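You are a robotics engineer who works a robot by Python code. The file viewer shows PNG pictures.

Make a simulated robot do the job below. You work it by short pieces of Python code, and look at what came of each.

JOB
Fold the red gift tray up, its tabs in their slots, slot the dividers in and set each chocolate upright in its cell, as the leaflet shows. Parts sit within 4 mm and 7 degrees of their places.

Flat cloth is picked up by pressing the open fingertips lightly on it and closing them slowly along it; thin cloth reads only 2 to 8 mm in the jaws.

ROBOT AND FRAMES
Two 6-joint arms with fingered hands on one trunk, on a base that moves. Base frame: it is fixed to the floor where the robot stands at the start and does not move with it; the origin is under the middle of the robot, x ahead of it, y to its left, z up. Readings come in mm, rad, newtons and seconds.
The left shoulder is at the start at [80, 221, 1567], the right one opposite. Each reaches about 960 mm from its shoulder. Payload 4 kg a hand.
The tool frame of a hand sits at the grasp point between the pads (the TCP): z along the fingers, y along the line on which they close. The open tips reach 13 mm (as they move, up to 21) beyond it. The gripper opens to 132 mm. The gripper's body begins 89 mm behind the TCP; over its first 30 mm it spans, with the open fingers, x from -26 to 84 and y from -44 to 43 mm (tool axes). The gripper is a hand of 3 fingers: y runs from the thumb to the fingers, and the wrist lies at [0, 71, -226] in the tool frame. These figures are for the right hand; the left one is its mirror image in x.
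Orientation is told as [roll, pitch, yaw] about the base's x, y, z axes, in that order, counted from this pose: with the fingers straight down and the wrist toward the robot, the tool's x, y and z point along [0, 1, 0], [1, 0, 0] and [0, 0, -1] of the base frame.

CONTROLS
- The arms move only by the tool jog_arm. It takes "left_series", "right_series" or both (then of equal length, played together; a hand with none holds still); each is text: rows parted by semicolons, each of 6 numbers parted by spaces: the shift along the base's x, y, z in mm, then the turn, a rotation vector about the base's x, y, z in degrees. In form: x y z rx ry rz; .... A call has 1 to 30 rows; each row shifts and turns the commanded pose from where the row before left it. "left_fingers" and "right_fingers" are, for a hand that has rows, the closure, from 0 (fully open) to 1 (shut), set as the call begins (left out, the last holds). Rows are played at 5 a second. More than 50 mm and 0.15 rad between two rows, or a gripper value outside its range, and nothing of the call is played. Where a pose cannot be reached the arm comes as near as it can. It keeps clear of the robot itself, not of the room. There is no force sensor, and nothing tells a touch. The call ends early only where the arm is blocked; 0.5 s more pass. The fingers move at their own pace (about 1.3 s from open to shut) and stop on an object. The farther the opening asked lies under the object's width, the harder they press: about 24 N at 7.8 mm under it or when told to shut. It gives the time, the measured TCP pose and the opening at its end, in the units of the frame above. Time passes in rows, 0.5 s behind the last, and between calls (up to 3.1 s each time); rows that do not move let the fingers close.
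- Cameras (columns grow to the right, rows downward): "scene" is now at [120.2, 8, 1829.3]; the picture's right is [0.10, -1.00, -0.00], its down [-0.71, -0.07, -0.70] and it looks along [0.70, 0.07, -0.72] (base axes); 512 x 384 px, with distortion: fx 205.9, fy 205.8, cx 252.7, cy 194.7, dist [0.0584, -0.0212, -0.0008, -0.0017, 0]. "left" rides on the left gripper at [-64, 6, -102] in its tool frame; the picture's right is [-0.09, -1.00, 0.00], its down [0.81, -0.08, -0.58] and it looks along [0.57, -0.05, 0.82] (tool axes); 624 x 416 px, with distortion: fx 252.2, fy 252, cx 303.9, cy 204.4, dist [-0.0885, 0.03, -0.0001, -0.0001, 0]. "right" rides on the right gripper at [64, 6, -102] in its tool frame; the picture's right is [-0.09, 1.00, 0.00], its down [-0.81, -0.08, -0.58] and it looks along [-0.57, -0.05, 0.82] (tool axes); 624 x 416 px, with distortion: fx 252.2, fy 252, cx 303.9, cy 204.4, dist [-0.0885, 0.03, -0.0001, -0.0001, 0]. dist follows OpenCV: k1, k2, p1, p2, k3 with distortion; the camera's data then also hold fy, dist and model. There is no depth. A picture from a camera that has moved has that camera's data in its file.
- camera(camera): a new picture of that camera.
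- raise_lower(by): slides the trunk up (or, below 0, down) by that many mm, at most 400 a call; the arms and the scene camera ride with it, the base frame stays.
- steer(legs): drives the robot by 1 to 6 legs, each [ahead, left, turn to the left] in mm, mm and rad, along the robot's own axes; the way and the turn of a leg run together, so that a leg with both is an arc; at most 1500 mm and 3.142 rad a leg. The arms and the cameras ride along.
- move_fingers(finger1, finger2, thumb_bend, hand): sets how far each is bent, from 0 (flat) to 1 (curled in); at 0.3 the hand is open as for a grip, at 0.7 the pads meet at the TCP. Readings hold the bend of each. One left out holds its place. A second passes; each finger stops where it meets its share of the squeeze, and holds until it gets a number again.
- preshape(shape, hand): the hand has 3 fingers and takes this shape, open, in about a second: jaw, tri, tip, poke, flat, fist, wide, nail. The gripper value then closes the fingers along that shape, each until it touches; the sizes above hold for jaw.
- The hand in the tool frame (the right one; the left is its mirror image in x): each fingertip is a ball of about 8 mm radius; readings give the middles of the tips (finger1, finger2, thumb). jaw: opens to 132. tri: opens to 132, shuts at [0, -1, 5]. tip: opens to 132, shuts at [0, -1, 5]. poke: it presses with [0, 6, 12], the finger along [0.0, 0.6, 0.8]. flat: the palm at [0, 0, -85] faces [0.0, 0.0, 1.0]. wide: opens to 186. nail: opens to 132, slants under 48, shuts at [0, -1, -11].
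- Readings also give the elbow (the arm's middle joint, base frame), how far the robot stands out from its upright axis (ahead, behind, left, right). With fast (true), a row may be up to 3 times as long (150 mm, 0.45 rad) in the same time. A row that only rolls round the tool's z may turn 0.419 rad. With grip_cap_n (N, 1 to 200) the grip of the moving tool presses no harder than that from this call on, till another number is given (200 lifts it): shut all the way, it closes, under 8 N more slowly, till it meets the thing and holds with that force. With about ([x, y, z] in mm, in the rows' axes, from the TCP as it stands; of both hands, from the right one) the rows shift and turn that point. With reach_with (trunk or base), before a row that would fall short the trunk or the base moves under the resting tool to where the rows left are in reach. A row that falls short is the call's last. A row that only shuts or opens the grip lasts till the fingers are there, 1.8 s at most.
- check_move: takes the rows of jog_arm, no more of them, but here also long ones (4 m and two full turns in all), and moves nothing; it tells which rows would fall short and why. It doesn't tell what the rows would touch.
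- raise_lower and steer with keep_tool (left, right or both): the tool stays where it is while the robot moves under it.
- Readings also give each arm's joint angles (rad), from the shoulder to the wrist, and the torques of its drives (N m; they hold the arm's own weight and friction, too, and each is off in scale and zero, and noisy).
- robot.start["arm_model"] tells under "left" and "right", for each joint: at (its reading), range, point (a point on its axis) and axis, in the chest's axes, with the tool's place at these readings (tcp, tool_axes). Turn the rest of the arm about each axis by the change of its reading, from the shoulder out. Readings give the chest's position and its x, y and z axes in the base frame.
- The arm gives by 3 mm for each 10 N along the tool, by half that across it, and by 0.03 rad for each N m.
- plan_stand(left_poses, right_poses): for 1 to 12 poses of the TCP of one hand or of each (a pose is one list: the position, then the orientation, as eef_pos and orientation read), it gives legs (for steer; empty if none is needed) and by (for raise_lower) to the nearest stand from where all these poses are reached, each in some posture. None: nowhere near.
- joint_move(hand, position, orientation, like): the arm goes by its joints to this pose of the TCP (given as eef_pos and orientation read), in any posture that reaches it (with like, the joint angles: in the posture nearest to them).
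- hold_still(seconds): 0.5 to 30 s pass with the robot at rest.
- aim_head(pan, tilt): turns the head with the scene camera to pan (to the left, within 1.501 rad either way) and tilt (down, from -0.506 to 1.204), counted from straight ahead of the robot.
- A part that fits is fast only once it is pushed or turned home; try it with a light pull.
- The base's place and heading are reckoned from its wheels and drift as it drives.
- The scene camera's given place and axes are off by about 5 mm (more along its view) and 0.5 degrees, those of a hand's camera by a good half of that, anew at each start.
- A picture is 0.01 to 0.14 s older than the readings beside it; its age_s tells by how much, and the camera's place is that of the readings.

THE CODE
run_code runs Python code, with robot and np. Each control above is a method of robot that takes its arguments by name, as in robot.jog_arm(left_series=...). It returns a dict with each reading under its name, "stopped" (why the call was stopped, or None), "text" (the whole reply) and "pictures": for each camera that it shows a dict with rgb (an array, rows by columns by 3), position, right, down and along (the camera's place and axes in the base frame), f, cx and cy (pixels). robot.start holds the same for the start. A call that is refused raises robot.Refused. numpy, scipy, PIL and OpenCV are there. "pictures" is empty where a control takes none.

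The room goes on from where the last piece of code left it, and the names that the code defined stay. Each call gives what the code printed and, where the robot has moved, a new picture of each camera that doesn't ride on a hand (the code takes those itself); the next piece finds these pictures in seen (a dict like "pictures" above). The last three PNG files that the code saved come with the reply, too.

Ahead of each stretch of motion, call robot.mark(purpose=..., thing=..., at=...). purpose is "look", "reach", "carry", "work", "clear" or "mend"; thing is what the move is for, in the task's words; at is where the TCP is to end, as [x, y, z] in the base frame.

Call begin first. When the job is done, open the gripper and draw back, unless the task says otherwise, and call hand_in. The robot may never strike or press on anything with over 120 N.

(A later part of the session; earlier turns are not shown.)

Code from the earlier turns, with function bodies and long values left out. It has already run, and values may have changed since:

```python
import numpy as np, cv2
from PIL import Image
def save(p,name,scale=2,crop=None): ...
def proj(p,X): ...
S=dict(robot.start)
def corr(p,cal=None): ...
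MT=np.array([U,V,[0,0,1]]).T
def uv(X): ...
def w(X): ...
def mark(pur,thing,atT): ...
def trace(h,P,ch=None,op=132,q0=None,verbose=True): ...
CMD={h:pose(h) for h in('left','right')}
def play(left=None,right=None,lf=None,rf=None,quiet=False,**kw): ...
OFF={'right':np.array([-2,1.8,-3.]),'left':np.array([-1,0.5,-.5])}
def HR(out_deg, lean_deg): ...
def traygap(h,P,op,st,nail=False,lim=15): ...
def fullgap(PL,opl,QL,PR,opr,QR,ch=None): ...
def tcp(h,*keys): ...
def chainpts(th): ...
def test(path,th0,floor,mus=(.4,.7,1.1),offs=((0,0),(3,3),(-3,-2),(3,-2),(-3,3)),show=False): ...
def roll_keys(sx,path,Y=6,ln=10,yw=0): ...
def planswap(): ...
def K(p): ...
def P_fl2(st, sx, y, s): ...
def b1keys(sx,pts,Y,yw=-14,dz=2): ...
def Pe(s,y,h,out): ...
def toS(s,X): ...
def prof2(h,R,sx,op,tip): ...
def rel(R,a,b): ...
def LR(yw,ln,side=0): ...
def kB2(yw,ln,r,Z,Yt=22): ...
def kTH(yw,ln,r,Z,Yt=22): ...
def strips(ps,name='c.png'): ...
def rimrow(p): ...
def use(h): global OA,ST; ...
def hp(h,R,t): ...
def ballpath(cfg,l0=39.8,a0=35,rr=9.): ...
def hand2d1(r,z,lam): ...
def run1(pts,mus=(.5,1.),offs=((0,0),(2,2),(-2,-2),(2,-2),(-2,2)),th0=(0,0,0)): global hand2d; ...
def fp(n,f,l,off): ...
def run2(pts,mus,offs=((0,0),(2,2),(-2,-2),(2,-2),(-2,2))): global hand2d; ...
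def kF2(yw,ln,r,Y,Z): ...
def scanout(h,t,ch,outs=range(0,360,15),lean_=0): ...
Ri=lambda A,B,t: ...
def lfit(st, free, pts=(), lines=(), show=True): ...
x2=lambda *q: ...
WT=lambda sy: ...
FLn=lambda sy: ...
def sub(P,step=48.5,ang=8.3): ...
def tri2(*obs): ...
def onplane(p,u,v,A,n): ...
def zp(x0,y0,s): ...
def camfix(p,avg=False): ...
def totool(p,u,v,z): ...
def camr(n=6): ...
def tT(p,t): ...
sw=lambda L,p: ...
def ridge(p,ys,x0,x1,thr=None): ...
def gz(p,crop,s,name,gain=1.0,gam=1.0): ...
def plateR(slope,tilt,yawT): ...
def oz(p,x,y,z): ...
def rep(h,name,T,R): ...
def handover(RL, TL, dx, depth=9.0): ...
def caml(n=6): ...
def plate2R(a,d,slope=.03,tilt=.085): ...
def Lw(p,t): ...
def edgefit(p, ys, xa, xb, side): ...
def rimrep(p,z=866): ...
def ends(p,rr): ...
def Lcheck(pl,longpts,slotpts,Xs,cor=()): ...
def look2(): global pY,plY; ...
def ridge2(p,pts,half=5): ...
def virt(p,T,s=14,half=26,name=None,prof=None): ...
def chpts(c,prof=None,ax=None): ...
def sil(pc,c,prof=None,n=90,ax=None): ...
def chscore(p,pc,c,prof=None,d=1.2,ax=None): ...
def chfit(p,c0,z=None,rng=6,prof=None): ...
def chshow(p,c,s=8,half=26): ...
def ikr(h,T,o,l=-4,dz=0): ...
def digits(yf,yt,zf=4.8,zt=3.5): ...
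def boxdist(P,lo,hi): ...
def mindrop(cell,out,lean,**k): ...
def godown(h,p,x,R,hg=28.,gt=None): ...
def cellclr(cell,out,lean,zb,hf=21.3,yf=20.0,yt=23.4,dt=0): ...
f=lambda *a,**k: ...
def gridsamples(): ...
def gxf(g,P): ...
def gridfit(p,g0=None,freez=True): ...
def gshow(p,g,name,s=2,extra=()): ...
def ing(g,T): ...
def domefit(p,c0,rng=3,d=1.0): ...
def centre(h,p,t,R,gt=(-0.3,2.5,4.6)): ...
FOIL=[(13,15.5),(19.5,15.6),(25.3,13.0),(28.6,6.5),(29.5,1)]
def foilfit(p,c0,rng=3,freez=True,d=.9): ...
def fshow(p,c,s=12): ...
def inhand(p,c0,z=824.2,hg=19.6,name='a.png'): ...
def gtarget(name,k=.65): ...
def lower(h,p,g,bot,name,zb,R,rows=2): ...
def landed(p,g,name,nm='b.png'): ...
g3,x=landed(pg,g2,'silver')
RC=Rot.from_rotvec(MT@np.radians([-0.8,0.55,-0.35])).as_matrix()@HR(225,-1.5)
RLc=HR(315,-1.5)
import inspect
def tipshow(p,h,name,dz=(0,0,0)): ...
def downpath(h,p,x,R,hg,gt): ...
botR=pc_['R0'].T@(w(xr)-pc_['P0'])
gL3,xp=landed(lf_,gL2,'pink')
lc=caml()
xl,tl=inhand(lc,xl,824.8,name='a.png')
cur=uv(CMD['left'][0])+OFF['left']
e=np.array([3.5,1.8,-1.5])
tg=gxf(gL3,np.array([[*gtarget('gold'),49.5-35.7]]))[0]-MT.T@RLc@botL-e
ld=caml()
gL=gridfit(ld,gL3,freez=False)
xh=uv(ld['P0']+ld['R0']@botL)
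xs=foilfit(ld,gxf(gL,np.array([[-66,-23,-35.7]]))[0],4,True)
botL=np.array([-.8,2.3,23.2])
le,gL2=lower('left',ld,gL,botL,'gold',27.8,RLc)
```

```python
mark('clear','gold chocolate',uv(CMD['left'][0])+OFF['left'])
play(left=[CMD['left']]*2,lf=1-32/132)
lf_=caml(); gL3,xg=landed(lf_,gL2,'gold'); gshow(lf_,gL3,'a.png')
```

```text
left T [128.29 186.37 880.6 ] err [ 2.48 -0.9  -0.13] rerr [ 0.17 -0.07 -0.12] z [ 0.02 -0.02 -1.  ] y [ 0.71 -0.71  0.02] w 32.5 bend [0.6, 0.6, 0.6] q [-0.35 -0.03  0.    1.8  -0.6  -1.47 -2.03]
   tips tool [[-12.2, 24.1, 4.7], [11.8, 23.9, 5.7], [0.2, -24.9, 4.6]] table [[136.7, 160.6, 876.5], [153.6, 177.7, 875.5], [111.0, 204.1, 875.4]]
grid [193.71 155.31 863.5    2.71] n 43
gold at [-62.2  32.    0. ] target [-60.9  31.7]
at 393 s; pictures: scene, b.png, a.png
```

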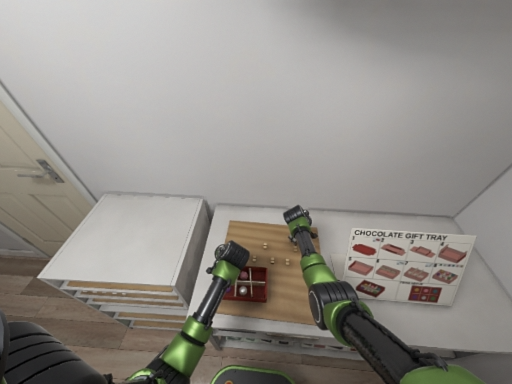

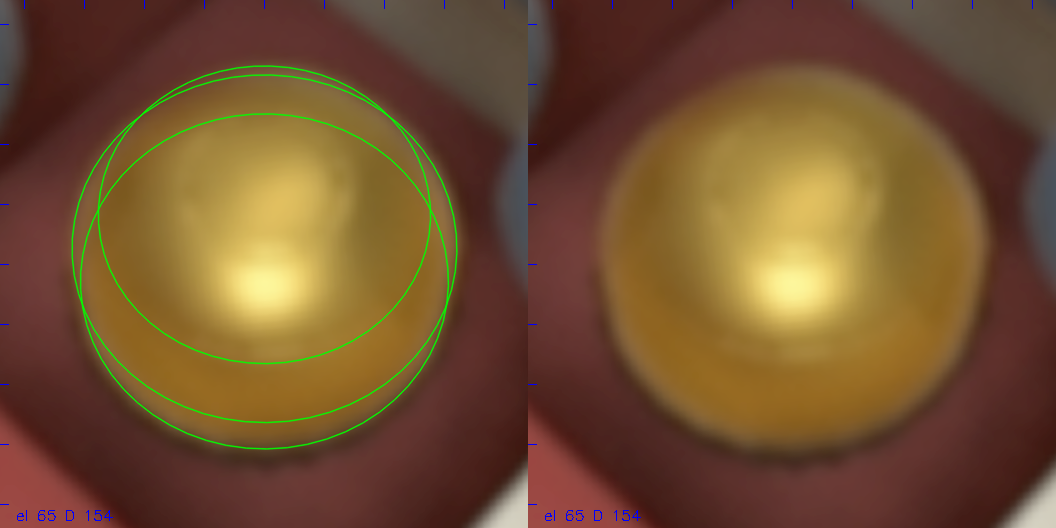

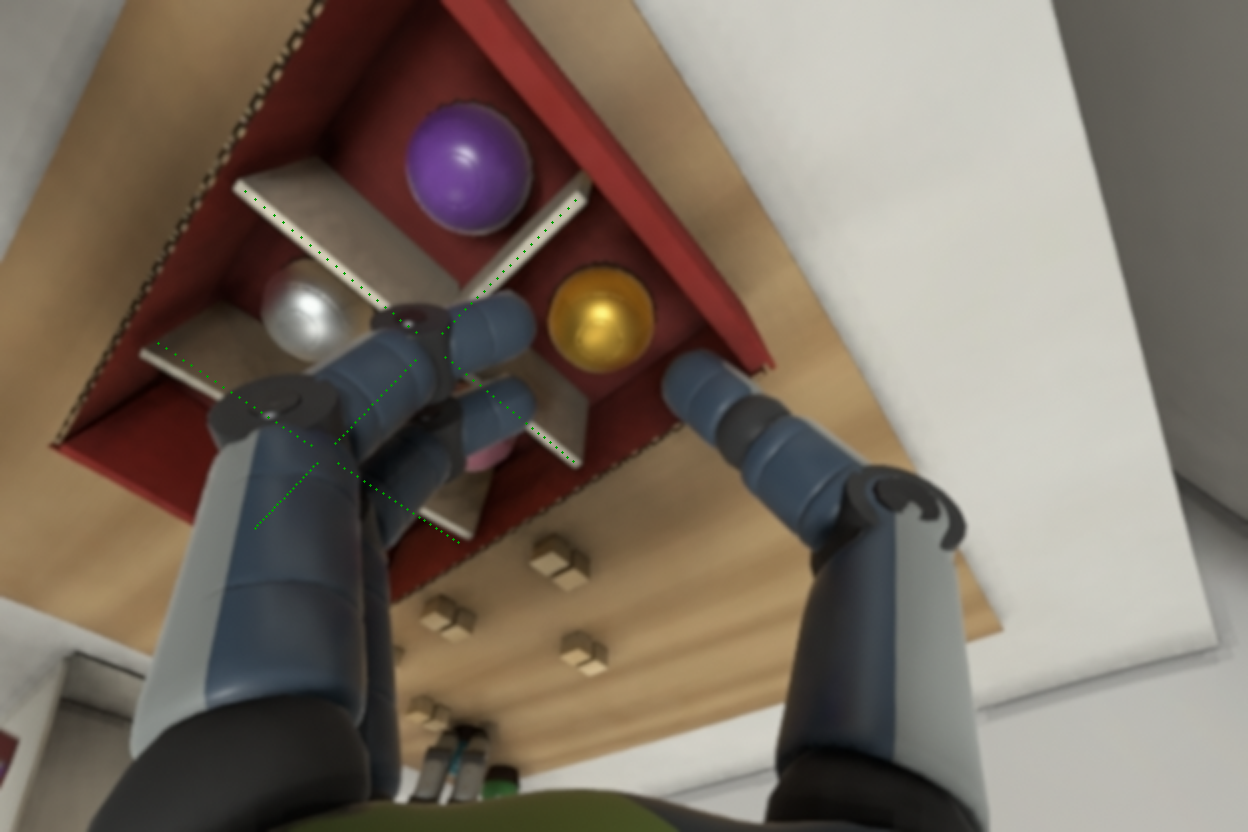

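```python
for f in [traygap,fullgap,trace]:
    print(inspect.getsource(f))
import types
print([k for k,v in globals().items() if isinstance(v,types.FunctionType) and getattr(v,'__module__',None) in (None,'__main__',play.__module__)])
xs=foilfit(lf_,gxf(gL3,np.array([[-66,-23,-35.7]]))[0],4,False); print('purple',xs.round(1),ing(gL3,xs).round(1),gtarget('purple'))
Image.fromarray(fshow(lf_,xs)).save('a.png')
```

```text
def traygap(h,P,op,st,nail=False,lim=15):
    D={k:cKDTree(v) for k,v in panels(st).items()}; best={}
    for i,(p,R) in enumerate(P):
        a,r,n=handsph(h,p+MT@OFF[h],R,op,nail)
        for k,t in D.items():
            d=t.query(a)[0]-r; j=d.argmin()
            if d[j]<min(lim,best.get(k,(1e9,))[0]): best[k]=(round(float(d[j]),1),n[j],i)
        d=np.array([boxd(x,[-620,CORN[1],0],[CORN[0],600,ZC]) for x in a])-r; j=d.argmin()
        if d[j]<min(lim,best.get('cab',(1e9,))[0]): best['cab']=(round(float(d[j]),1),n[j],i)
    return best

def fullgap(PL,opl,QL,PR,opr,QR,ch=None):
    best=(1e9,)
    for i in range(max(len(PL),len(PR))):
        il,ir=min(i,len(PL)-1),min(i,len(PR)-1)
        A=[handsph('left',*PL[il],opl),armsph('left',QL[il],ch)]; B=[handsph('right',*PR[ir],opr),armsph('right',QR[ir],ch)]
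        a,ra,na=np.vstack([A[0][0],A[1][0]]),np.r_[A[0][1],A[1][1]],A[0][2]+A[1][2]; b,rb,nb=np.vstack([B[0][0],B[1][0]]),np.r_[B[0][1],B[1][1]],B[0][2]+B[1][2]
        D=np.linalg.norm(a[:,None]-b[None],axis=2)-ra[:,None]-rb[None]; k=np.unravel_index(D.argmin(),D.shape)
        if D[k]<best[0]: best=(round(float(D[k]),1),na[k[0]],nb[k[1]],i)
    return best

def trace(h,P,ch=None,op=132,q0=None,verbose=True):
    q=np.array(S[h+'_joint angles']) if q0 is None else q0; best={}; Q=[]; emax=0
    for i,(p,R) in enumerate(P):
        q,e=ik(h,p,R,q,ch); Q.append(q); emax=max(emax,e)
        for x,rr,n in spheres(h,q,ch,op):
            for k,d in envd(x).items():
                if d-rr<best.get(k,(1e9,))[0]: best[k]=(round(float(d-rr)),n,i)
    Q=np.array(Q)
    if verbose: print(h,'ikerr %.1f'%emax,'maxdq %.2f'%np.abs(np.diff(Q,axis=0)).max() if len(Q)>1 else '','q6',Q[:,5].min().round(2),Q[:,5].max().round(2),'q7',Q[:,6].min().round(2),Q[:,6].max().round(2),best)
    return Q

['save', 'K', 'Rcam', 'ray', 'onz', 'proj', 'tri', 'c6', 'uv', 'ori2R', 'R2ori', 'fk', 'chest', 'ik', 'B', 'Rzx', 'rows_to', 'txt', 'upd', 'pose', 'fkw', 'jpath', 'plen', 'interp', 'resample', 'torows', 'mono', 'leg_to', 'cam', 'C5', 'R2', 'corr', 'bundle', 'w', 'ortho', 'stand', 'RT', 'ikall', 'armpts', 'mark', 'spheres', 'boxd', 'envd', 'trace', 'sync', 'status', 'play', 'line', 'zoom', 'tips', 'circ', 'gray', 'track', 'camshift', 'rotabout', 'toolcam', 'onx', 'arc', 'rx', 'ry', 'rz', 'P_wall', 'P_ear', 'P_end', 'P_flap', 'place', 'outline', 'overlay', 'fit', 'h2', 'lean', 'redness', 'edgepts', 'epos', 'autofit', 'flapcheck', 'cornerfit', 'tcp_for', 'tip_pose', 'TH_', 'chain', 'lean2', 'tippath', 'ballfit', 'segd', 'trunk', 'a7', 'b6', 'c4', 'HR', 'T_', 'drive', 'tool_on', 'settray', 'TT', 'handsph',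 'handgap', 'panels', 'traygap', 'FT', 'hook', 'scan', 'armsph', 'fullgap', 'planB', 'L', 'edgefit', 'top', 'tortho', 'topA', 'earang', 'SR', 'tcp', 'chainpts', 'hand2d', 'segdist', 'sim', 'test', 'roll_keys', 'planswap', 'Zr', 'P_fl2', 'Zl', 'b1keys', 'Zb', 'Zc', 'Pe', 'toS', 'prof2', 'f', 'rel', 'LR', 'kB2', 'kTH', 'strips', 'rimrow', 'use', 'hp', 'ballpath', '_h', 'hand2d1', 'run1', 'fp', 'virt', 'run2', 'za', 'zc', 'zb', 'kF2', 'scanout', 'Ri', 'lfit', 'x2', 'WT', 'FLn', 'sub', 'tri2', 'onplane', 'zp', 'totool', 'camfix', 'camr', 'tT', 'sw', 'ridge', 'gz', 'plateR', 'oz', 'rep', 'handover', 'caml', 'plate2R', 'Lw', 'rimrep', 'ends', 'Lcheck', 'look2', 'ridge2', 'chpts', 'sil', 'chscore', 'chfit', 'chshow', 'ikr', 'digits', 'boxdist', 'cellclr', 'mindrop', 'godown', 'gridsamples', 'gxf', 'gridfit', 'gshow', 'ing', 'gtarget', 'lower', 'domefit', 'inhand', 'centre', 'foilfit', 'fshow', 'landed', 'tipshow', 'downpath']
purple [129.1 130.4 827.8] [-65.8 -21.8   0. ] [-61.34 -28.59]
at 393 s; pictures: a.png
```

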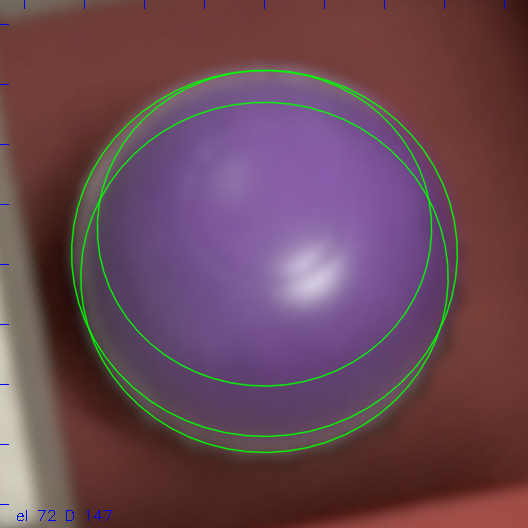

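```python
save(lf_,'a.png',4,(300,150,520,340))
```

```text
at 393 s; pictures: a.png
```

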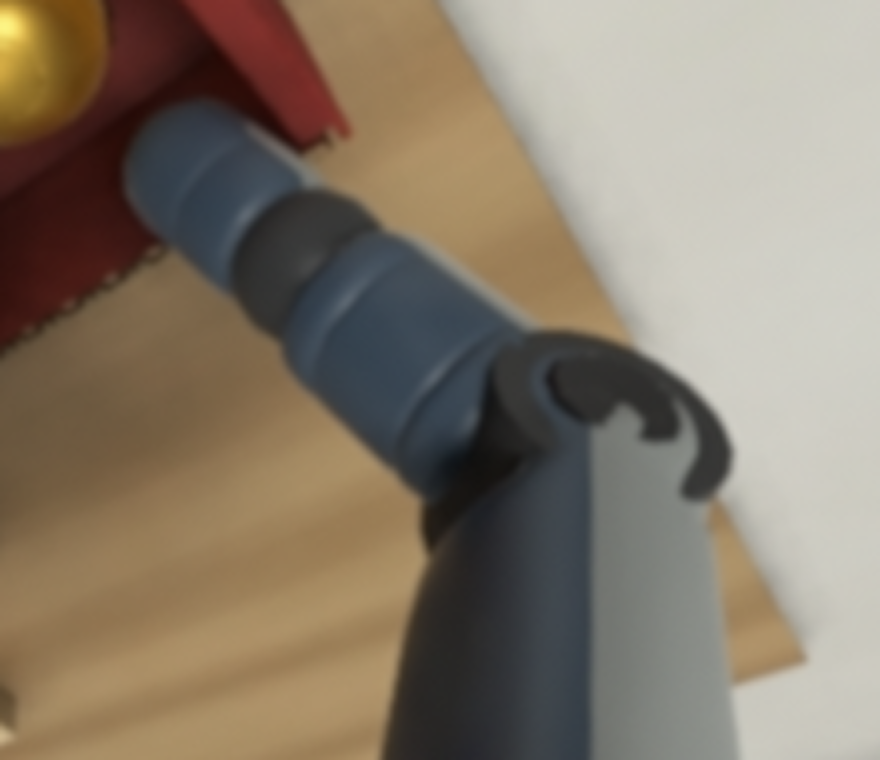

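```python
print([j['range'] for j in robot.start['arm_model']['left']['joints']] if 'joints' in robot.start['arm_model']['left'] else robot.start['arm_model']['left'].keys())
ballT=gxf(gL3,np.array([[-79.5,-12,31.5-35.7]]))[0]; print(ballT)
for o in (315,300,285):
    for l in (-1.5,0,3):
        R=HR(o,l); T=ballT-MT.T@R@np.array([0,-66,4.]); print(o,l,T.round(1),ikr('left',T,o,l),ikr('left',T+[0,0,36],o,l))
```

```text
dict_keys(['at', 'range', 'point', 'axis', 'slides', 'tcp', 'tool_axes'])
[114.87 139.56 859.3 ]
315 -1.5 [161.4  93.  865. ] [-0.55 -0.21  1.92 -0.65 -1.55 -1.83] e0 [-0.55 -0.2   2.02 -0.65 -1.63 -1.9 ] e0
315 0 [161.5  92.9 863.3] [-0.57 -0.21  1.92 -0.68 -1.55 -1.81] e0 [-0.57 -0.2   2.01 -0.68 -1.63 -1.88] e0
315 3 [161.6  92.8 859.8] [-0.61 -0.22  1.9  -0.74 -1.54 -1.77] e0 [-0.61 -0.21  2.   -0.74 -1.62 -1.84] e0
300 -1.5 [147.8  82.5 865. ] [-0.51 -0.29  1.99 -0.58 -1.36 -2.07] e0 [-0.51 -0.28  2.09 -0.57 -1.45 -2.13] e0
300 0 [147.9  82.4 863.3] [-0.53 -0.3   1.99 -0.61 -1.35 -2.05] e0 [-0.53 -0.29  2.09 -0.6  -1.44 -2.11] e0
300 3 [147.9  82.3 859.8] [-0.57 -0.32  1.98 -0.68 -1.33 -1.99] e0 [-0.57 -0.31  2.08 -0.66 -1.41 -2.05] e0
285 -1.5 [131.9  75.9 865. ] [-0.43 -0.36  2.05 -0.45 -1.18 -2.38] e0 [-0.43 -0.36  2.15 -0.43 -1.27 -2.43] e0
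285 0 [132.   75.8 863.3] [-0.44 -0.38  2.05 -0.48 -1.15 -2.35] e0 [-0.44 -0.37  2.15 -0.46 -1.25 -2.4 ] e0
285 3 [132.   75.7 859.8] [-0.48 -0.4   2.04 -0.54 -1.11 -2.28] e0 [-0.48 -0.4   2.14 -0.52 -1.2  -2.34] e0
at 393 s; pictures: none, as the robot has not moved
```

```python
print(robot.start['arm_model']['left']['range'])
RN=HR(302,0); TB=np.array([0,-66,4.])
e=np.array([3.3,0,-.6])
cur=uv(CMD['left'][0])+OFF['left']
hov=gxf(gL3,np.array([[-79.5,-12,60-35.7]]))[0]-MT.T@RN@TB-e
Rm=Ri(RLc,RN,.3) if len(inspect.signature(Ri).parameters)==3 else None
print(cur,hov)
P1=tcp('left',(RLc,cur+[0,-1,14],1),(Rm,cur+[5,-22,26],1))
sv=CMD['left']; CMD['left']=P1[-1]
P2=tcp('left',(Ri(RLc,RN,.9),hov+[-2,8,10],3),(RN,hov,2)); CMD['left']=sv
Q=trace('left',P1+P2[1:],op=116)
print(fullgap(P1+P2[1:],116,Q,[CMD['right']],25,[np.array(S['right_joint angles'])]))
```

```text
[[-1.8675, 1.8675], [-1.15192, 2.16421], [0.0, 0.0], [0.03491, 2.56563], [-2.86234, 2.86234], [-2.00713, 2.00713], [-3.00197, 3.00197]]
[124.91 186.37 881.13] [146.54  83.59 892.4 ]
left ikerr 0.0 maxdq 0.09 q6 -1.5 -1.44 q7 -2.11 -2.04 {'leaflet': (387, 'fore', 0), 'table': (41, 'finger', 0), 'cab': (136, 'finger', 0), 'wall': (341, 'finger', 0), 'div': (95, 'finger', 0)}
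(146.5, 'wrist', 'fore', 0)
at 393 s; pictures: none, as the robot has not moved
```

```python
mark('mend','purple chocolate',hov)
play(left=P1,quiet=True)
play(left=P2,lf=1-116/132)
lg=caml(); gL4=gridfit(lg,gL3,freez=False); gshow(lg,gL4,'a.png')
for t in S['left_fingertips']: print(ing(gL4,uv(lg['P0']+lg['R0']@np.array(t))).round(1))
```

```text
left T [148.32  83.05 893.8 ] err [ 0.88 -1.44  1.8 ] rerr [-0.07 -0.11  0.21] z [ 0. -0. -1.] y [ 0.53 -0.85  0.  ] w 116.4 bend [0.35, 0.35, 0.35] q [-0.54 -0.29  0.    2.08 -0.62 -1.45 -2.06]
   tips tool [[-12.0, 65.7, 5.6], [12.1, 66.3, 5.2], [0.1, -67.0, 4.4]] table [[173.2, 21.1, 888.3], [193.9, 33.4, 888.7], [112.7, 139.8, 889.3]]
grid [192.79 153.65 863.5    2.35] n 103
[ -24.4 -131.2   59.4]
[  -3.2 -119.7   59.8]
[-80.1 -10.1  60.3]
at 396 s; pictures: scene, a.png
```

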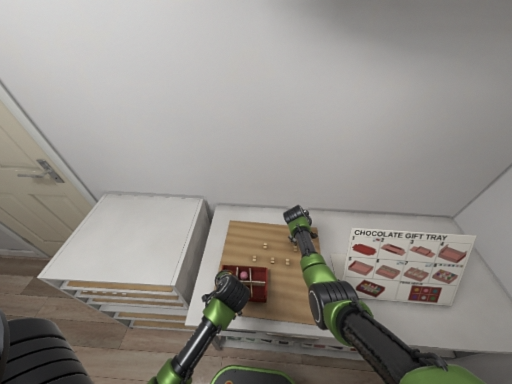

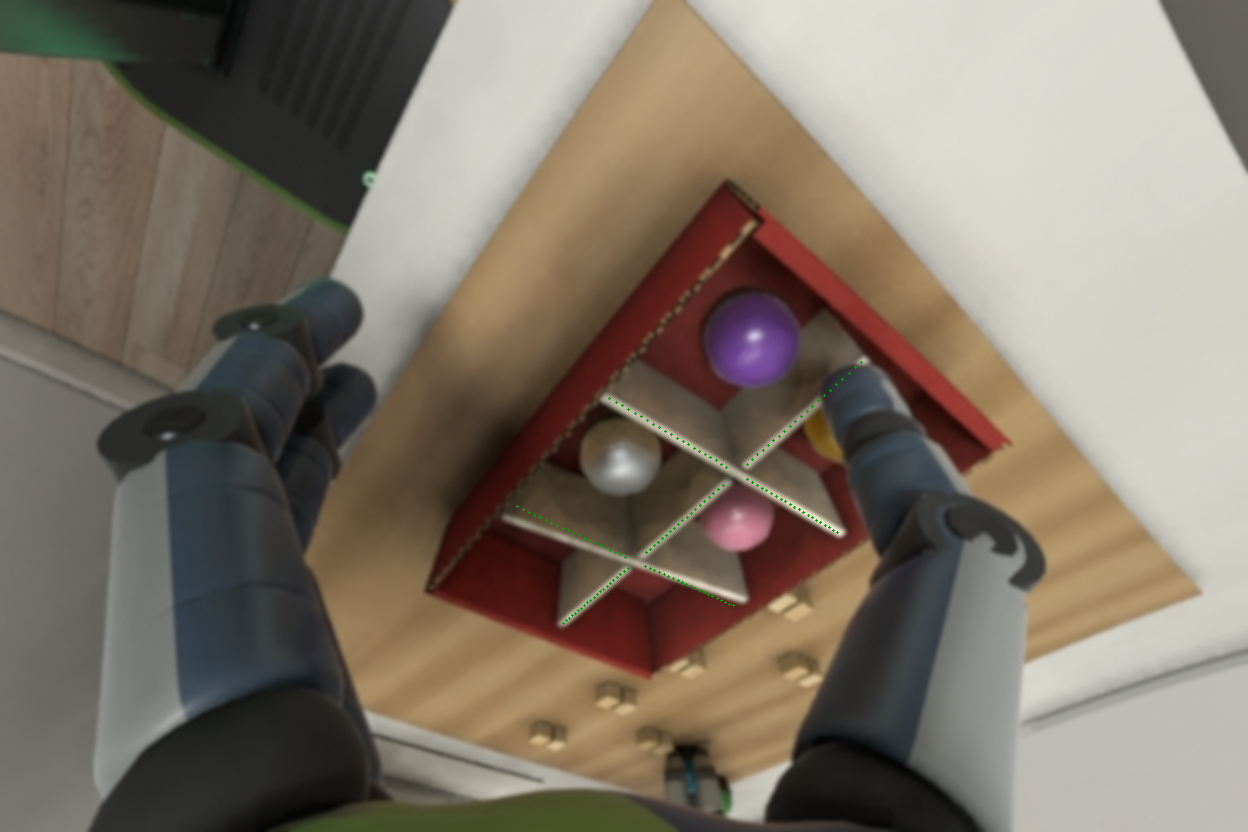

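```python
def ballshow(p,balls,crop,s,name,r=8.5,chocs=(),lines=()):
    x0,y0,x1,y1=crop; im=cv2.resize(p['rgb'][y0:y1,x0:x1],None,fx=s,fy=s,interpolation=cv2.INTER_CUBIC); im=(255*(im/255.)**.7).astype(np.uint8); pc=corr(p)
    dr=lambda q,cl,col=(0,255,0):cv2.polylines(im,[(((q-[x0,y0])+.5)*s*16).astype(np.int32)],cl,col,1,cv2.LINE_AA,4)
    for t in balls:
        c=p['P0']+p['R0']@np.array(t,float); d=c-pc['position']; d/=np.linalg.norm(d); a=np.cross(d,[0,0,1.]); a/=np.linalg.norm(a); b=np.cross(d,a)
        th=np.linspace(0,2*np.pi,40); dr(proj(pc,c+r*(np.cos(th)[:,None]*a+np.sin(th)[:,None]*b)),True)
    for c in chocs: dr(sil(pc,np.array(c),FOIL,120)[0],True)
    for a,b in lines: dr(proj(pc,w(np.linspace(a,b,30))),False,(255,255,0))
    Image.fromarray(im).save(name)
xs=foilfit(lg,gxf(gL4,np.array([[-66,-22,-35.7]]))[0],4,False); print('purple',ing(gL4,xs).round(1))
xf=foilfit(lg,xs,2,True); print('purple free',ing(gL4,xf).round(1))
gT=lambda g,X,Y,Z:gxf(g,np.array([[X,Y,Z-35.7]],float))[0]
TBv=np.array([-1.0,-65.3,4.4])
ballshow(lg,[TBv],(330,80,520,250),6,'a.png',chocs=[xs],lines=[(gT(gL4,-92.4,-58,43),gT(gL4,-89.5,60,43)),(gT(gL4,-88,0,35.7),gT(gL4,-30,0,35.7))])
print(ing(gL4,uv(lg['P0']+lg['R0']@TBv)).round(1))
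```

```text
purple [-65.8 -22.2   0. ]
purple free [-66.  -22.8   1.1]
[-80.2 -12.1  60.3]
at 396 s; pictures: a.png
```

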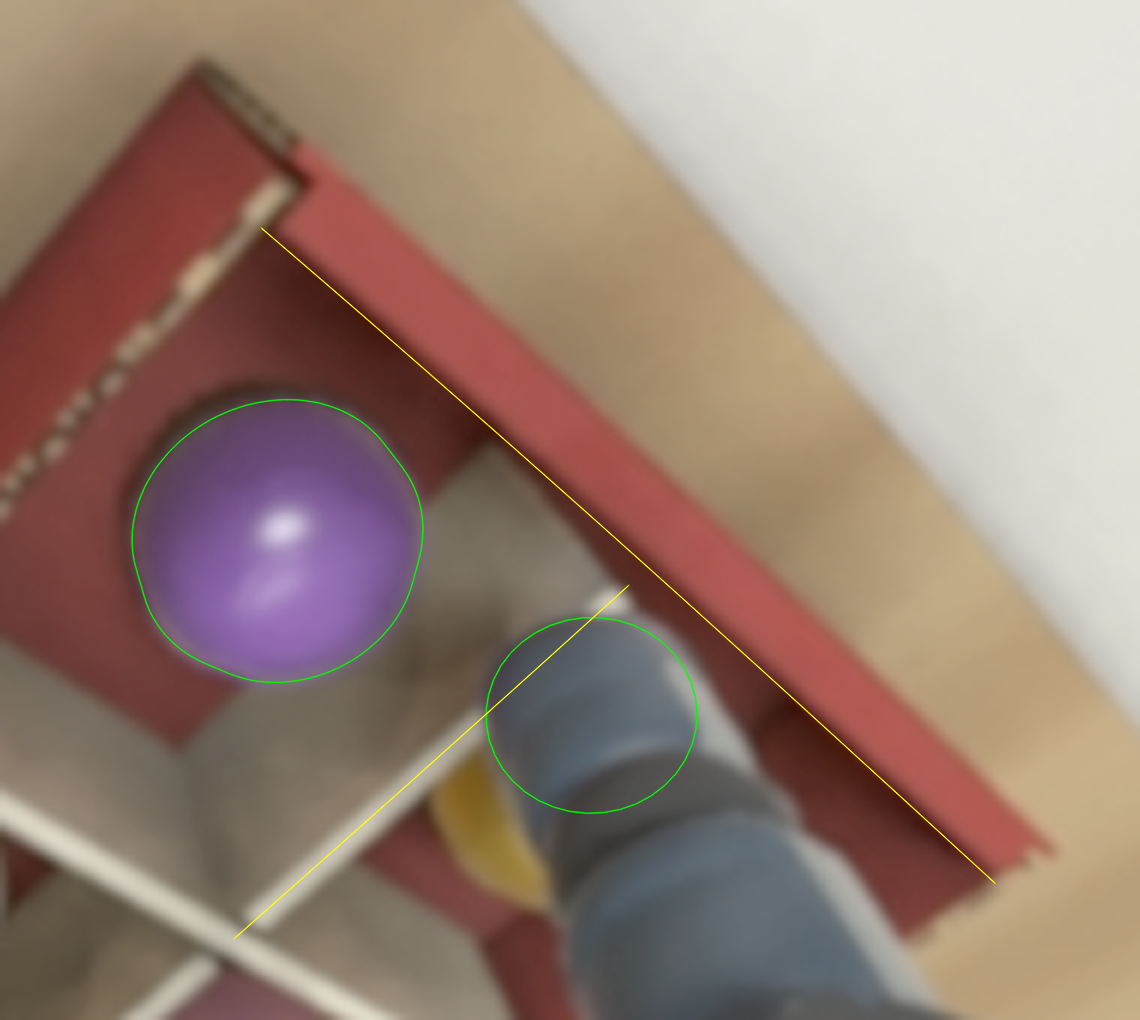

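```python
def tipto(h,p,g,tool,keys,R):
    now=ing(g,uv(p['P0']+p['R0']@tool)); y=np.radians(g[3]); Rz=np.array([[np.cos(y),-np.sin(y),0],[np.sin(y),np.cos(y),0],[0,0,1]]); cur=uv(CMD[h][0])+OFF[h]
    return tcp(h,*[(R,cur+Rz@(np.array(k[:3],float)-now),k[3]) for k in keys])
play(left=tipto('left',lg,gL4,TBv,[(-79.6,-12.9,48,1),(-79.6,-12.9,35.5,2)],RN))
lh=caml(); gL5=gridfit(lh,gL4,freez=False)
xs=foilfit(lh,gT(gL5,-66,-22,0),4,False); print('purple',ing(gL5,xs).round(1),'ball',ing(gL5,uv(lh['P0']+lh['R0']@TBv)).round(1))
ballshow(lh,[TBv],(330,80,520,250),6,'a.png',chocs=[xs],lines=[(gT(gL5,-88,0,35.7),gT(gL5,-30,0,35.7))]); gshow(lh,gL5,'b.png')
```

```text
left T [148.66  82.44 868.3 ] err [ 0.58 -1.3   1.11] rerr [-0.07 -0.11  0.21] z [ 0. -0. -1.] y [ 0.53 -0.85  0.  ] w 116.4 bend [0.35, 0.35, 0.35] q [-0.55 -0.3   0.    2.01 -0.63 -1.4  -2.01]
   tips tool [[-12.0, 65.7, 5.6], [12.1, 66.3, 5.2], [0.1, -67.0, 4.4]] table [[173.5, 20.4, 862.8], [194.3, 32.8, 863.2], [113.0, 139.2, 863.8]]
grid [192.06 153.34 863.5    2.29] n 101
purple [-65.7 -22.1   0. ] ball [-78.6 -12.6  35.5]
at 397 s; pictures: scene, a.png, b.png
```

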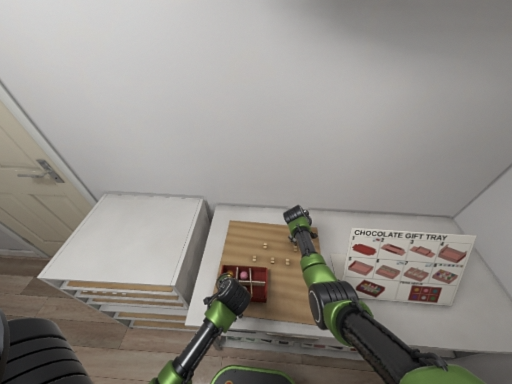

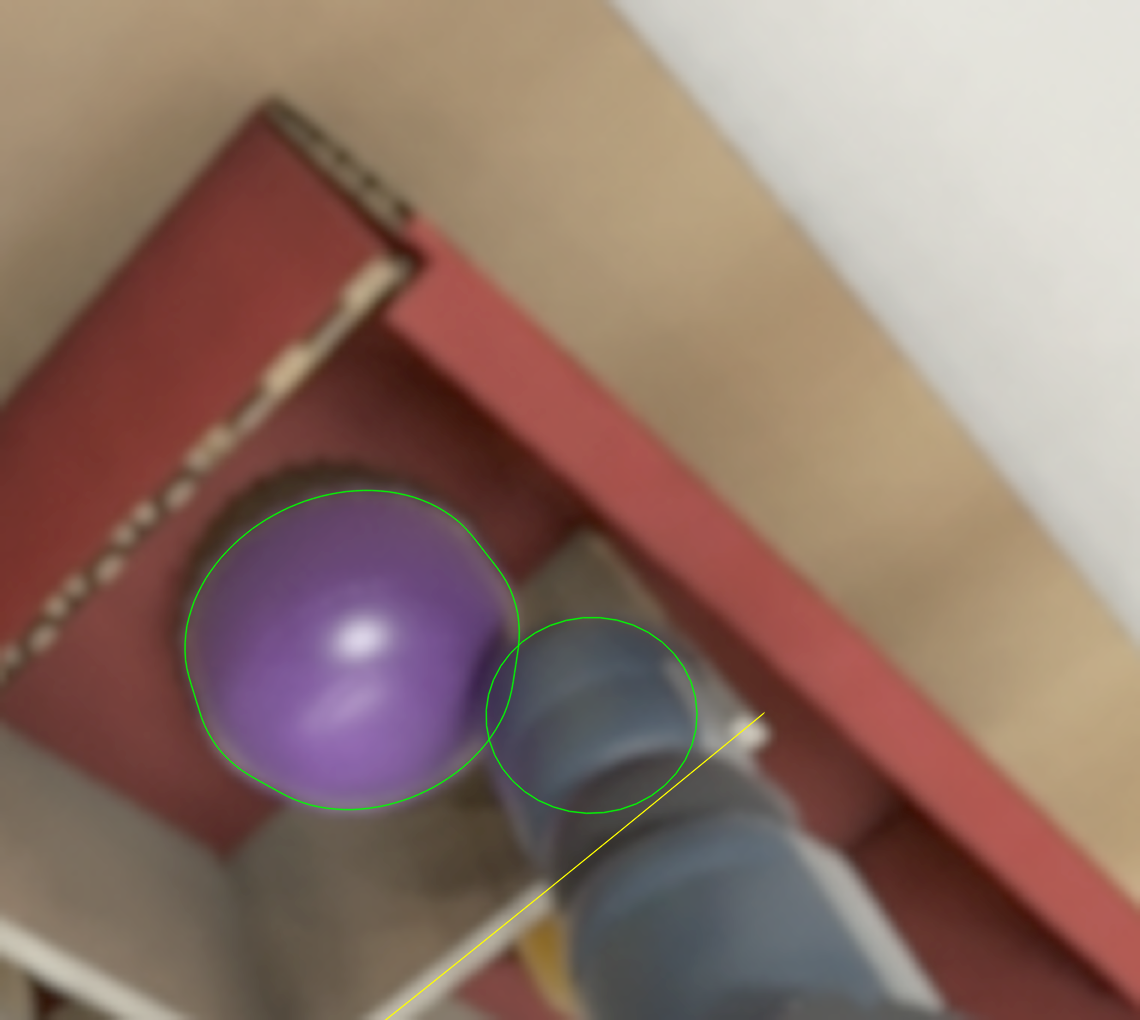

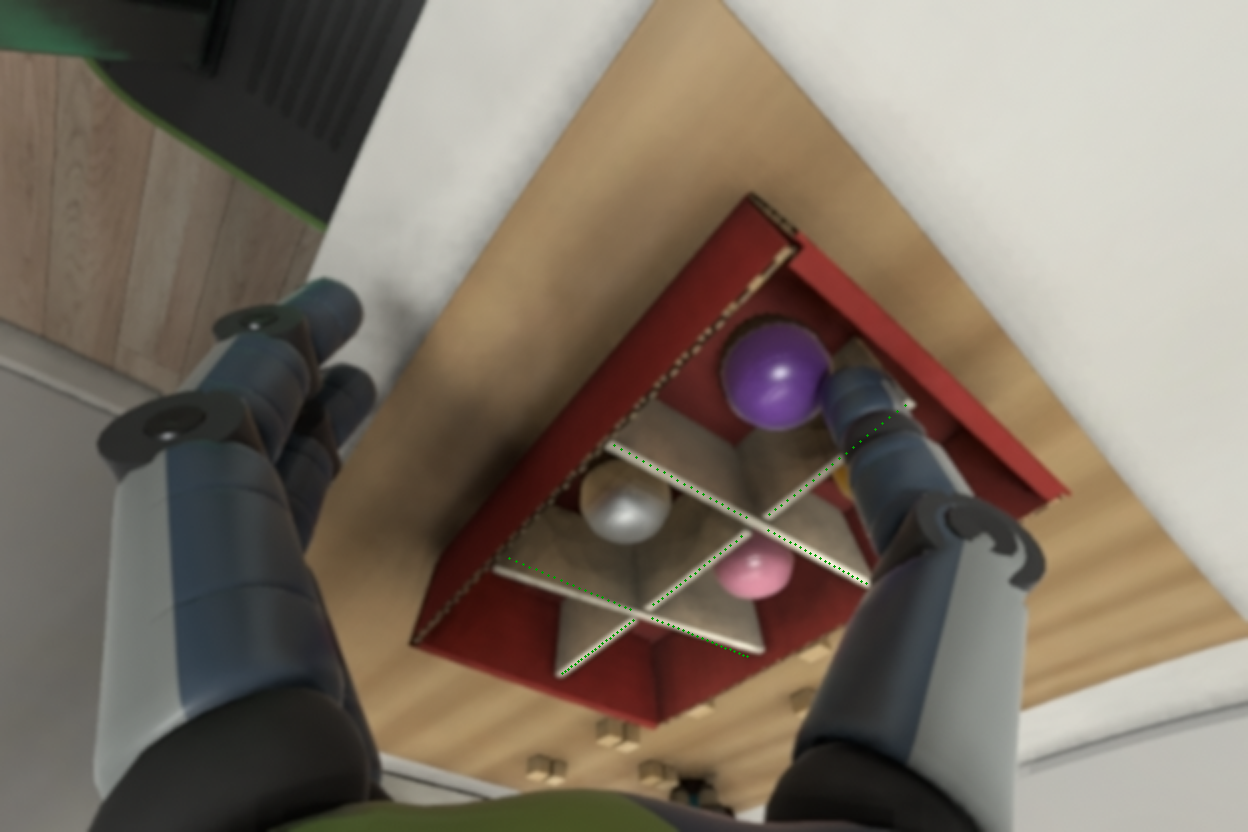

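```python
play(left=tipto('left',lh,gL5,TBv,[(-78.4,-13.8,33,1),(-78.0,-15.6,32,1),(-77.7,-17.4,31.7,1)],RN))
li=caml(); gL6=gridfit(li,gL5,freez=False)
xs=foilfit(li,gT(gL6,-62,-26,0),6,False); print('purple',ing(gL6,xs).round(1),'ball',ing(gL6,uv(li['P0']+li['R0']@TBv)).round(1))
ballshow(li,[TBv],(330,80,520,250),6,'a.png',chocs=[xs],lines=[(gT(gL6,-88,0,35.7),gT(gL6,-30,0,35.7))])
```

```text
left T [150.06  77.84 865.6 ] err [ 0.9  -1.12  2.25] rerr [ 0.19 -0.08  0.27] z [ 0.  0. -1.] y [ 0.53 -0.85 -0.  ] w 116.8 bend [0.35, 0.35, 0.35] q [-0.56 -0.31  0.    2.   -0.64 -1.39 -1.99]
   tips tool [[-12.0, 65.7, 5.6], [12.1, 66.3, 5.2], [0.5, -68.2, 4.0]] table [[175.0, 15.9, 859.8], [195.7, 28.3, 860.3], [114.1, 135.8, 861.7]]
grid [192.19 152.6  863.5    2.29] n 98
purple [-65.2 -24.    0. ] ball [-77.3 -17.1  32.1]
at 398 s; pictures: scene, a.png
```

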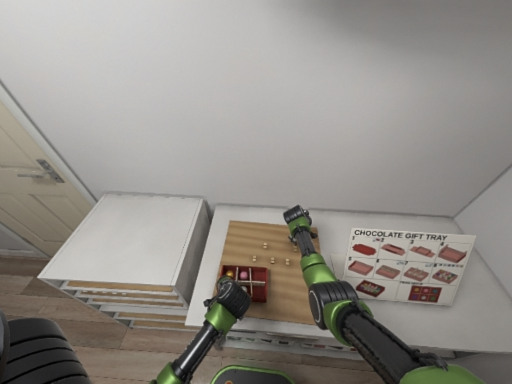

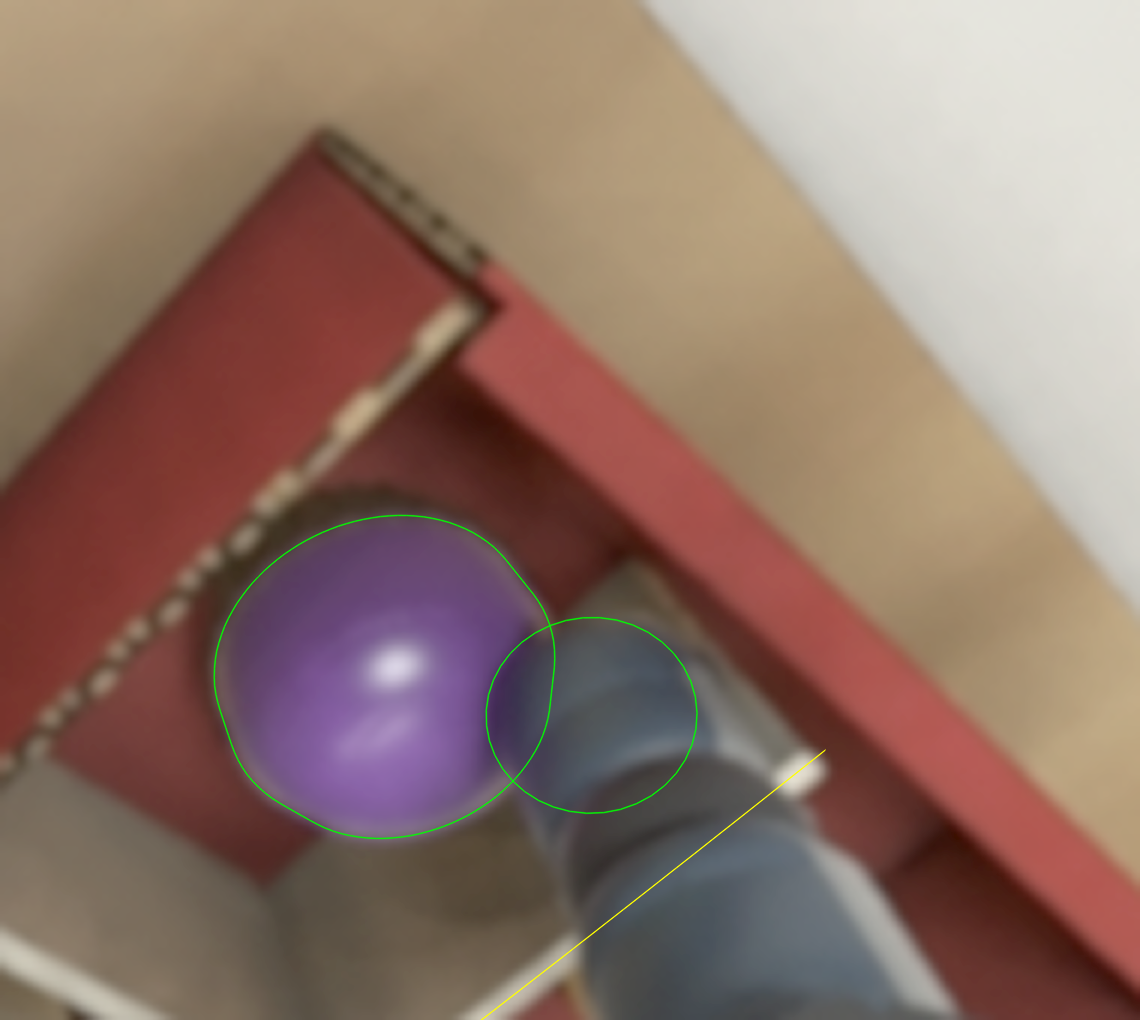

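```python
b0=ing(gL6,uv(li['P0']+li['R0']@TBv))
play(left=tipto('left',li,gL6,TBv,[(b0[0]+1.5,b0[1]-2.2,b0[2]+.2,1),(b0[0]+3.0,b0[1]-4.4,b0[2]+.3,1)],RN))
lj=caml(); gL7=gridfit(lj,gL6,freez=False)
xs=foilfit(lj,gT(gL7,-63,-26,0),5,False); print('purple',ing(gL7,xs).round(1),'ball',ing(gL7,uv(lj['P0']+lj['R0']@TBv)).round(1))
ballshow(lj,[TBv],(330,80,520,250),6,'a.png',chocs=[xs],lines=[(gT(gL7,-88,0,35.7),gT(gL7,-30,0,35.7))]); gshow(lj,gL7,'b.png')
```

```text
left T [153.97  74.29 865.3 ] err [ 1.63 -0.39  1.65] rerr [ 0.25 -0.18  0.27] z [ 0.  0. -1.] y [ 0.53 -0.85 -0.  ] w 114.9 bend [0.35, 0.35, 0.36] q [-0.58 -0.31  0.    2.01 -0.64 -1.4  -1.97]
   tips tool [[-12.0, 65.7, 5.6], [12.1, 66.3, 5.2], [-0.2, -66.4, 3.4]] table [[178.9, 12.4, 859.5], [199.6, 24.7, 860.0], [118.4, 130.3, 862.0]]
grid [192.44 153.41 863.5    2.39] n 95
purple [-61.7 -29.6   0. ] ball [-75.5 -21.1  32.5]
at 399 s; pictures: scene, a.png, b.png
```

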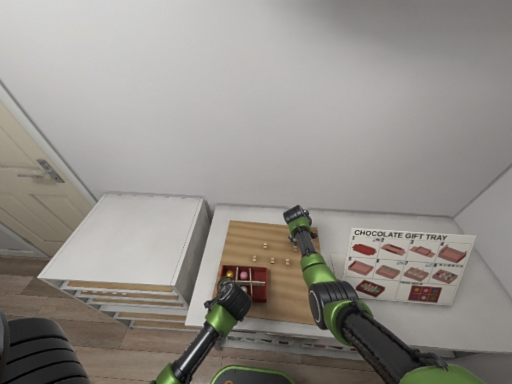

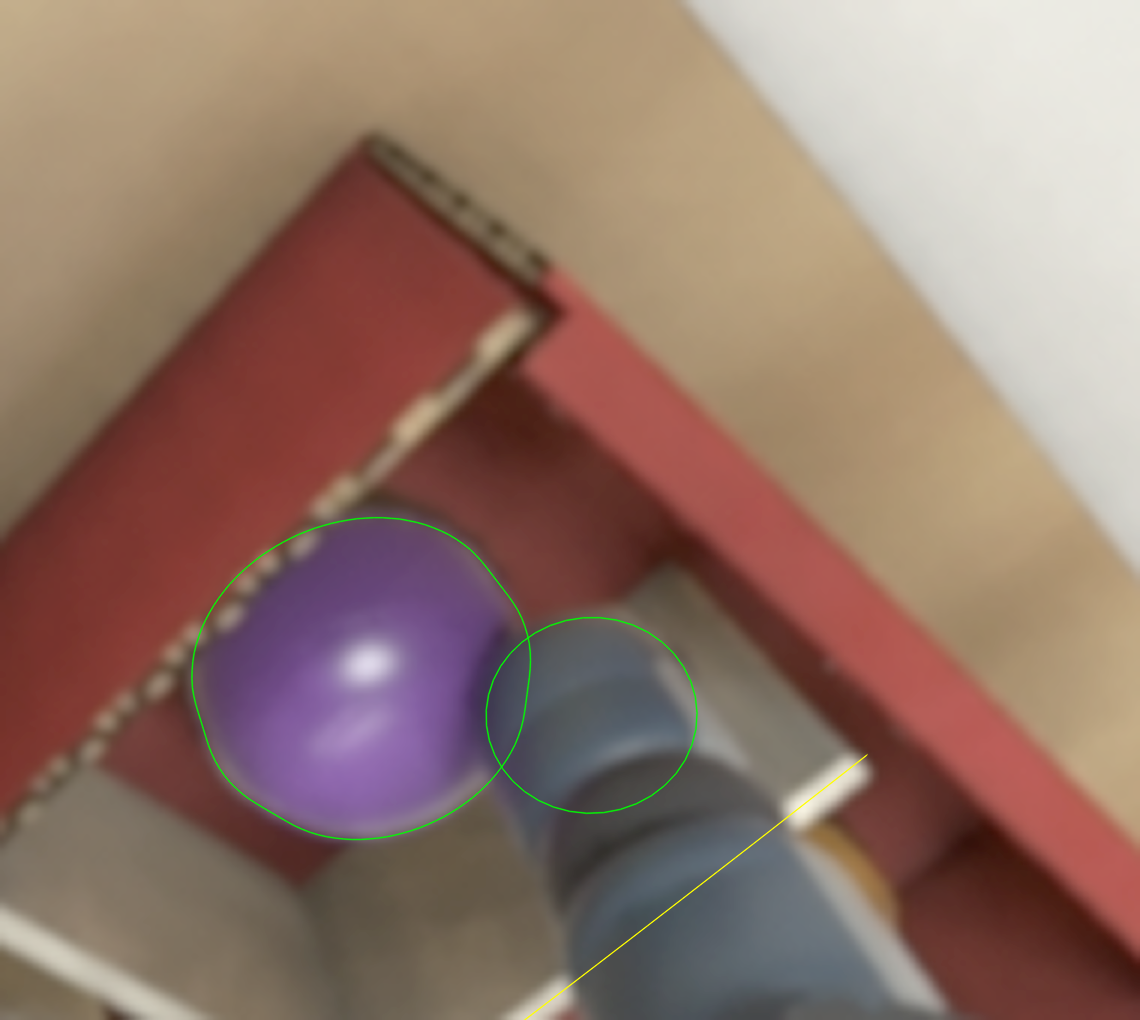

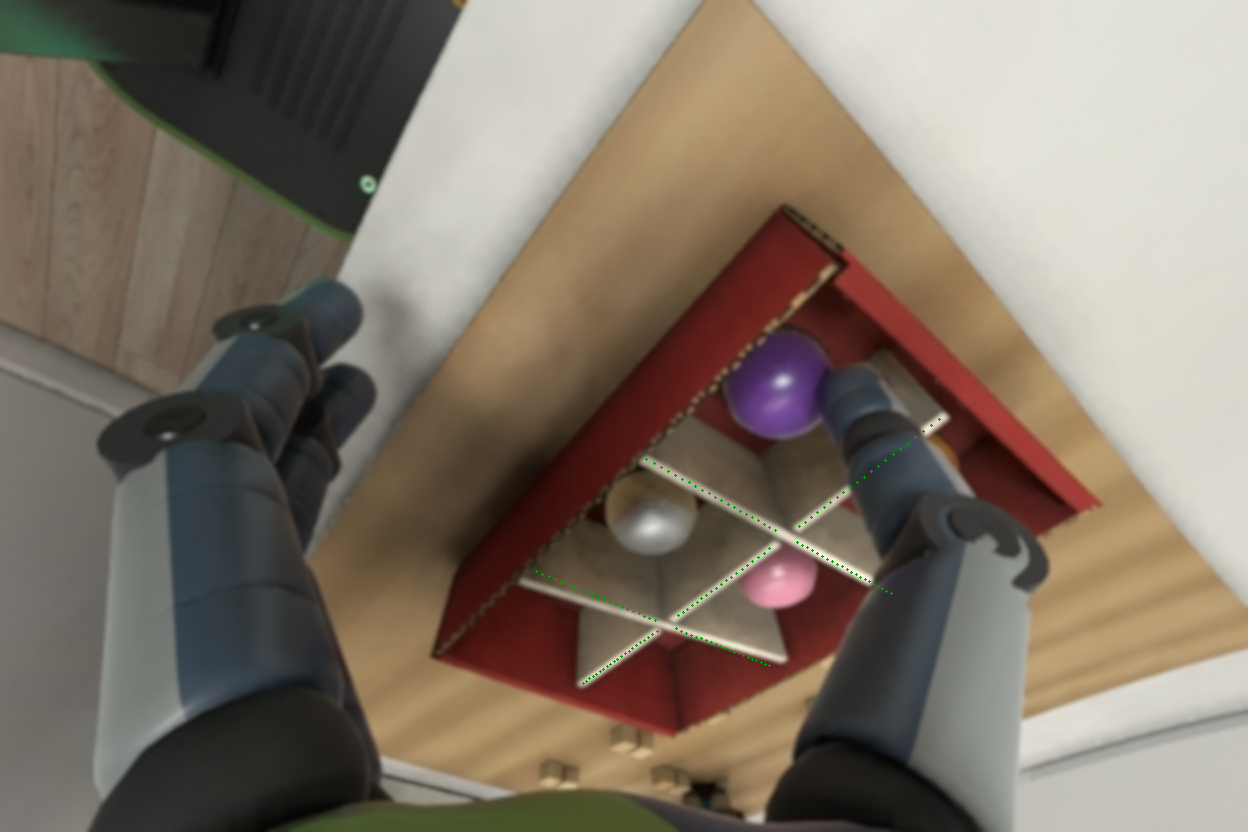

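```python
curL=uv(CMD['left'][0])+OFF['left']; curR=uv(CMD['right'][0])+OFF['right']; print(curL,curR,g3)
park=np.array([-20,90,1000.])
PL=tcp('left',(RN,curL+[-1,.7,12],1),(RN,curL+[-1,1,42],1),(Ri(RN,HR(290,0),.2),curL+[-25,3,78],1),(HR(290,0),park,4))
tg=gxf(g3,np.array([[*gtarget('teal'),50-35.7]]))[0]-MT.T@RC@botR; print(tg)
PR=tcp('right',(RC,curR,1),(RC,curR+[0,0,10],1),(RC,curR+[-4,-4,32],1),(RC,curR+[-25,-28,50],1),(RC,tg+[16,18,2],5),(RC,tg,1))
QL=trace('left',PL,op=116); QR=trace('right',PR,op=25)
print(len(PL),len(PR),fullgap(PL,116,QL,PR,25,QR), max(np.linalg.norm(a[0]-b[0]) for P in (PL,PR) for a,b in zip(P[:-1],P[1:])))
```

```text
[151.44  73.78 864.05] [431.09 388.39 851.72] [191.21 156.92 862.6    2.74]
[250.42 191.61 899.72]
left ikerr 0.0 maxdq 0.20 q6 -1.5 -1.39 q7 -2.98 -1.99 {'leaflet': (398, 'finger', 0), 'table': (26, 'finger', 0), 'cab': (111, 'finger', 6), 'wall': (421, 'finger', 7), 'div': (140, 'finger', 0)}
right ikerr 0.0 maxdq 0.17 q6 -1.65 -1.11 q7 -2.09 -1.8 {'leaflet': (86, 'cam', 1), 'table': (12, 'finger', 0), 'cab': (292, 'finger', 10), 'wall': (153, 'hand', 0), 'div': (-6, 'finger', 2)}
8 11 (144.0, 'wrist', 'wrist', 10) 43.31281565541542
at 399 s; pictures: none, as the robot has not moved
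```

```python
PL=tcp('left',(RN,curL+[-1,.7,12],1),(RN,curL+[-1,1,42],1),(Ri(RN,HR(315,0),.2),curL+[-25,3,78],1),(HR(315,0),park,4))
QL=trace('left',PL,op=116); print(fullgap(PL,116,QL,PR,25,QR))
mark('carry','teal chocolate',tg)
play(left=PL,right=PR)
pd_=camr(); gR=gridfit(pd_,g3,freez=False); gshow(pd_,gR,'a.png')
xh=uv(pd_['P0']+pd_['R0']@botR); print('choc in grid',ing(gR,xh).round(1),gtarget('teal'))
x_,t_=inhand(pd_,xh,xh[2],name='b.png')
```

```text
left ikerr 0.0 maxdq 0.14 q6 -1.55 -1.39 q7 -2.53 -1.99 {'leaflet': (398, 'finger', 0), 'table': (26, 'finger', 0), 'cab': (102, 'finger', 6), 'wall': (437, 'finger', 7), 'div': (140, 'finger', 0)}
(129.4, 'fore', 'wrist', 10)
left T [ -18.16   89.78 1001.9 ] err [ 0.94 -1.12  2.3 ] rerr [ 0.16 -0.   -0.01] z [ 0.  0. -1.] y [ 0.71 -0.71 -0.  ] w 115.7 bend [0.35, 0.35, 0.35] q [ 0.06 -0.28  0.    2.39 -0.45 -1.55 -2.53]
   tips tool [[-12.0, 65.7, 5.6], [12.1, 66.3, 5.2], [-0.8, -66.7, 4.2]] table [[19.8, 34.8, 996.1], [37.3, 51.5, 996.6], [-65.9, 136.4, 997.8]]
right T [249.14 186.5  894.5 ] err [-9.28 -3.61 -4.42] rerr [ 0.8  -0.88 -0.01] z [-0.01 -0.02 -1.  ] y [-0.71 -0.7   0.02] w 25.3 bend [0.63, 0.64, 0.62] q [-0.69  0.19  0.    1.57 -0.68 -1.66 -1.77]
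   tips tool [[12.8, 20.3, 4.8], [-12.4, 19.5, 5.5], [0.0, -22.0, 4.1]] table [[243.6, 163.0, 890.2], [226.5, 181.5, 889.4], [264.7, 201.9, 889.9]]
grid [192.77 154.98 862.6    2.42] n 44
choc in grid [56.7 28.2 44.4] [59.7  29.79]
freez False choc [248.2 185.6 871.3] tool [0.7 1.7 3.3]
freez True choc [248.1 185.6 871.3] tool [0.6 1.7 3.3]
at 402 s; pictures: scene, a.png, b.png
```

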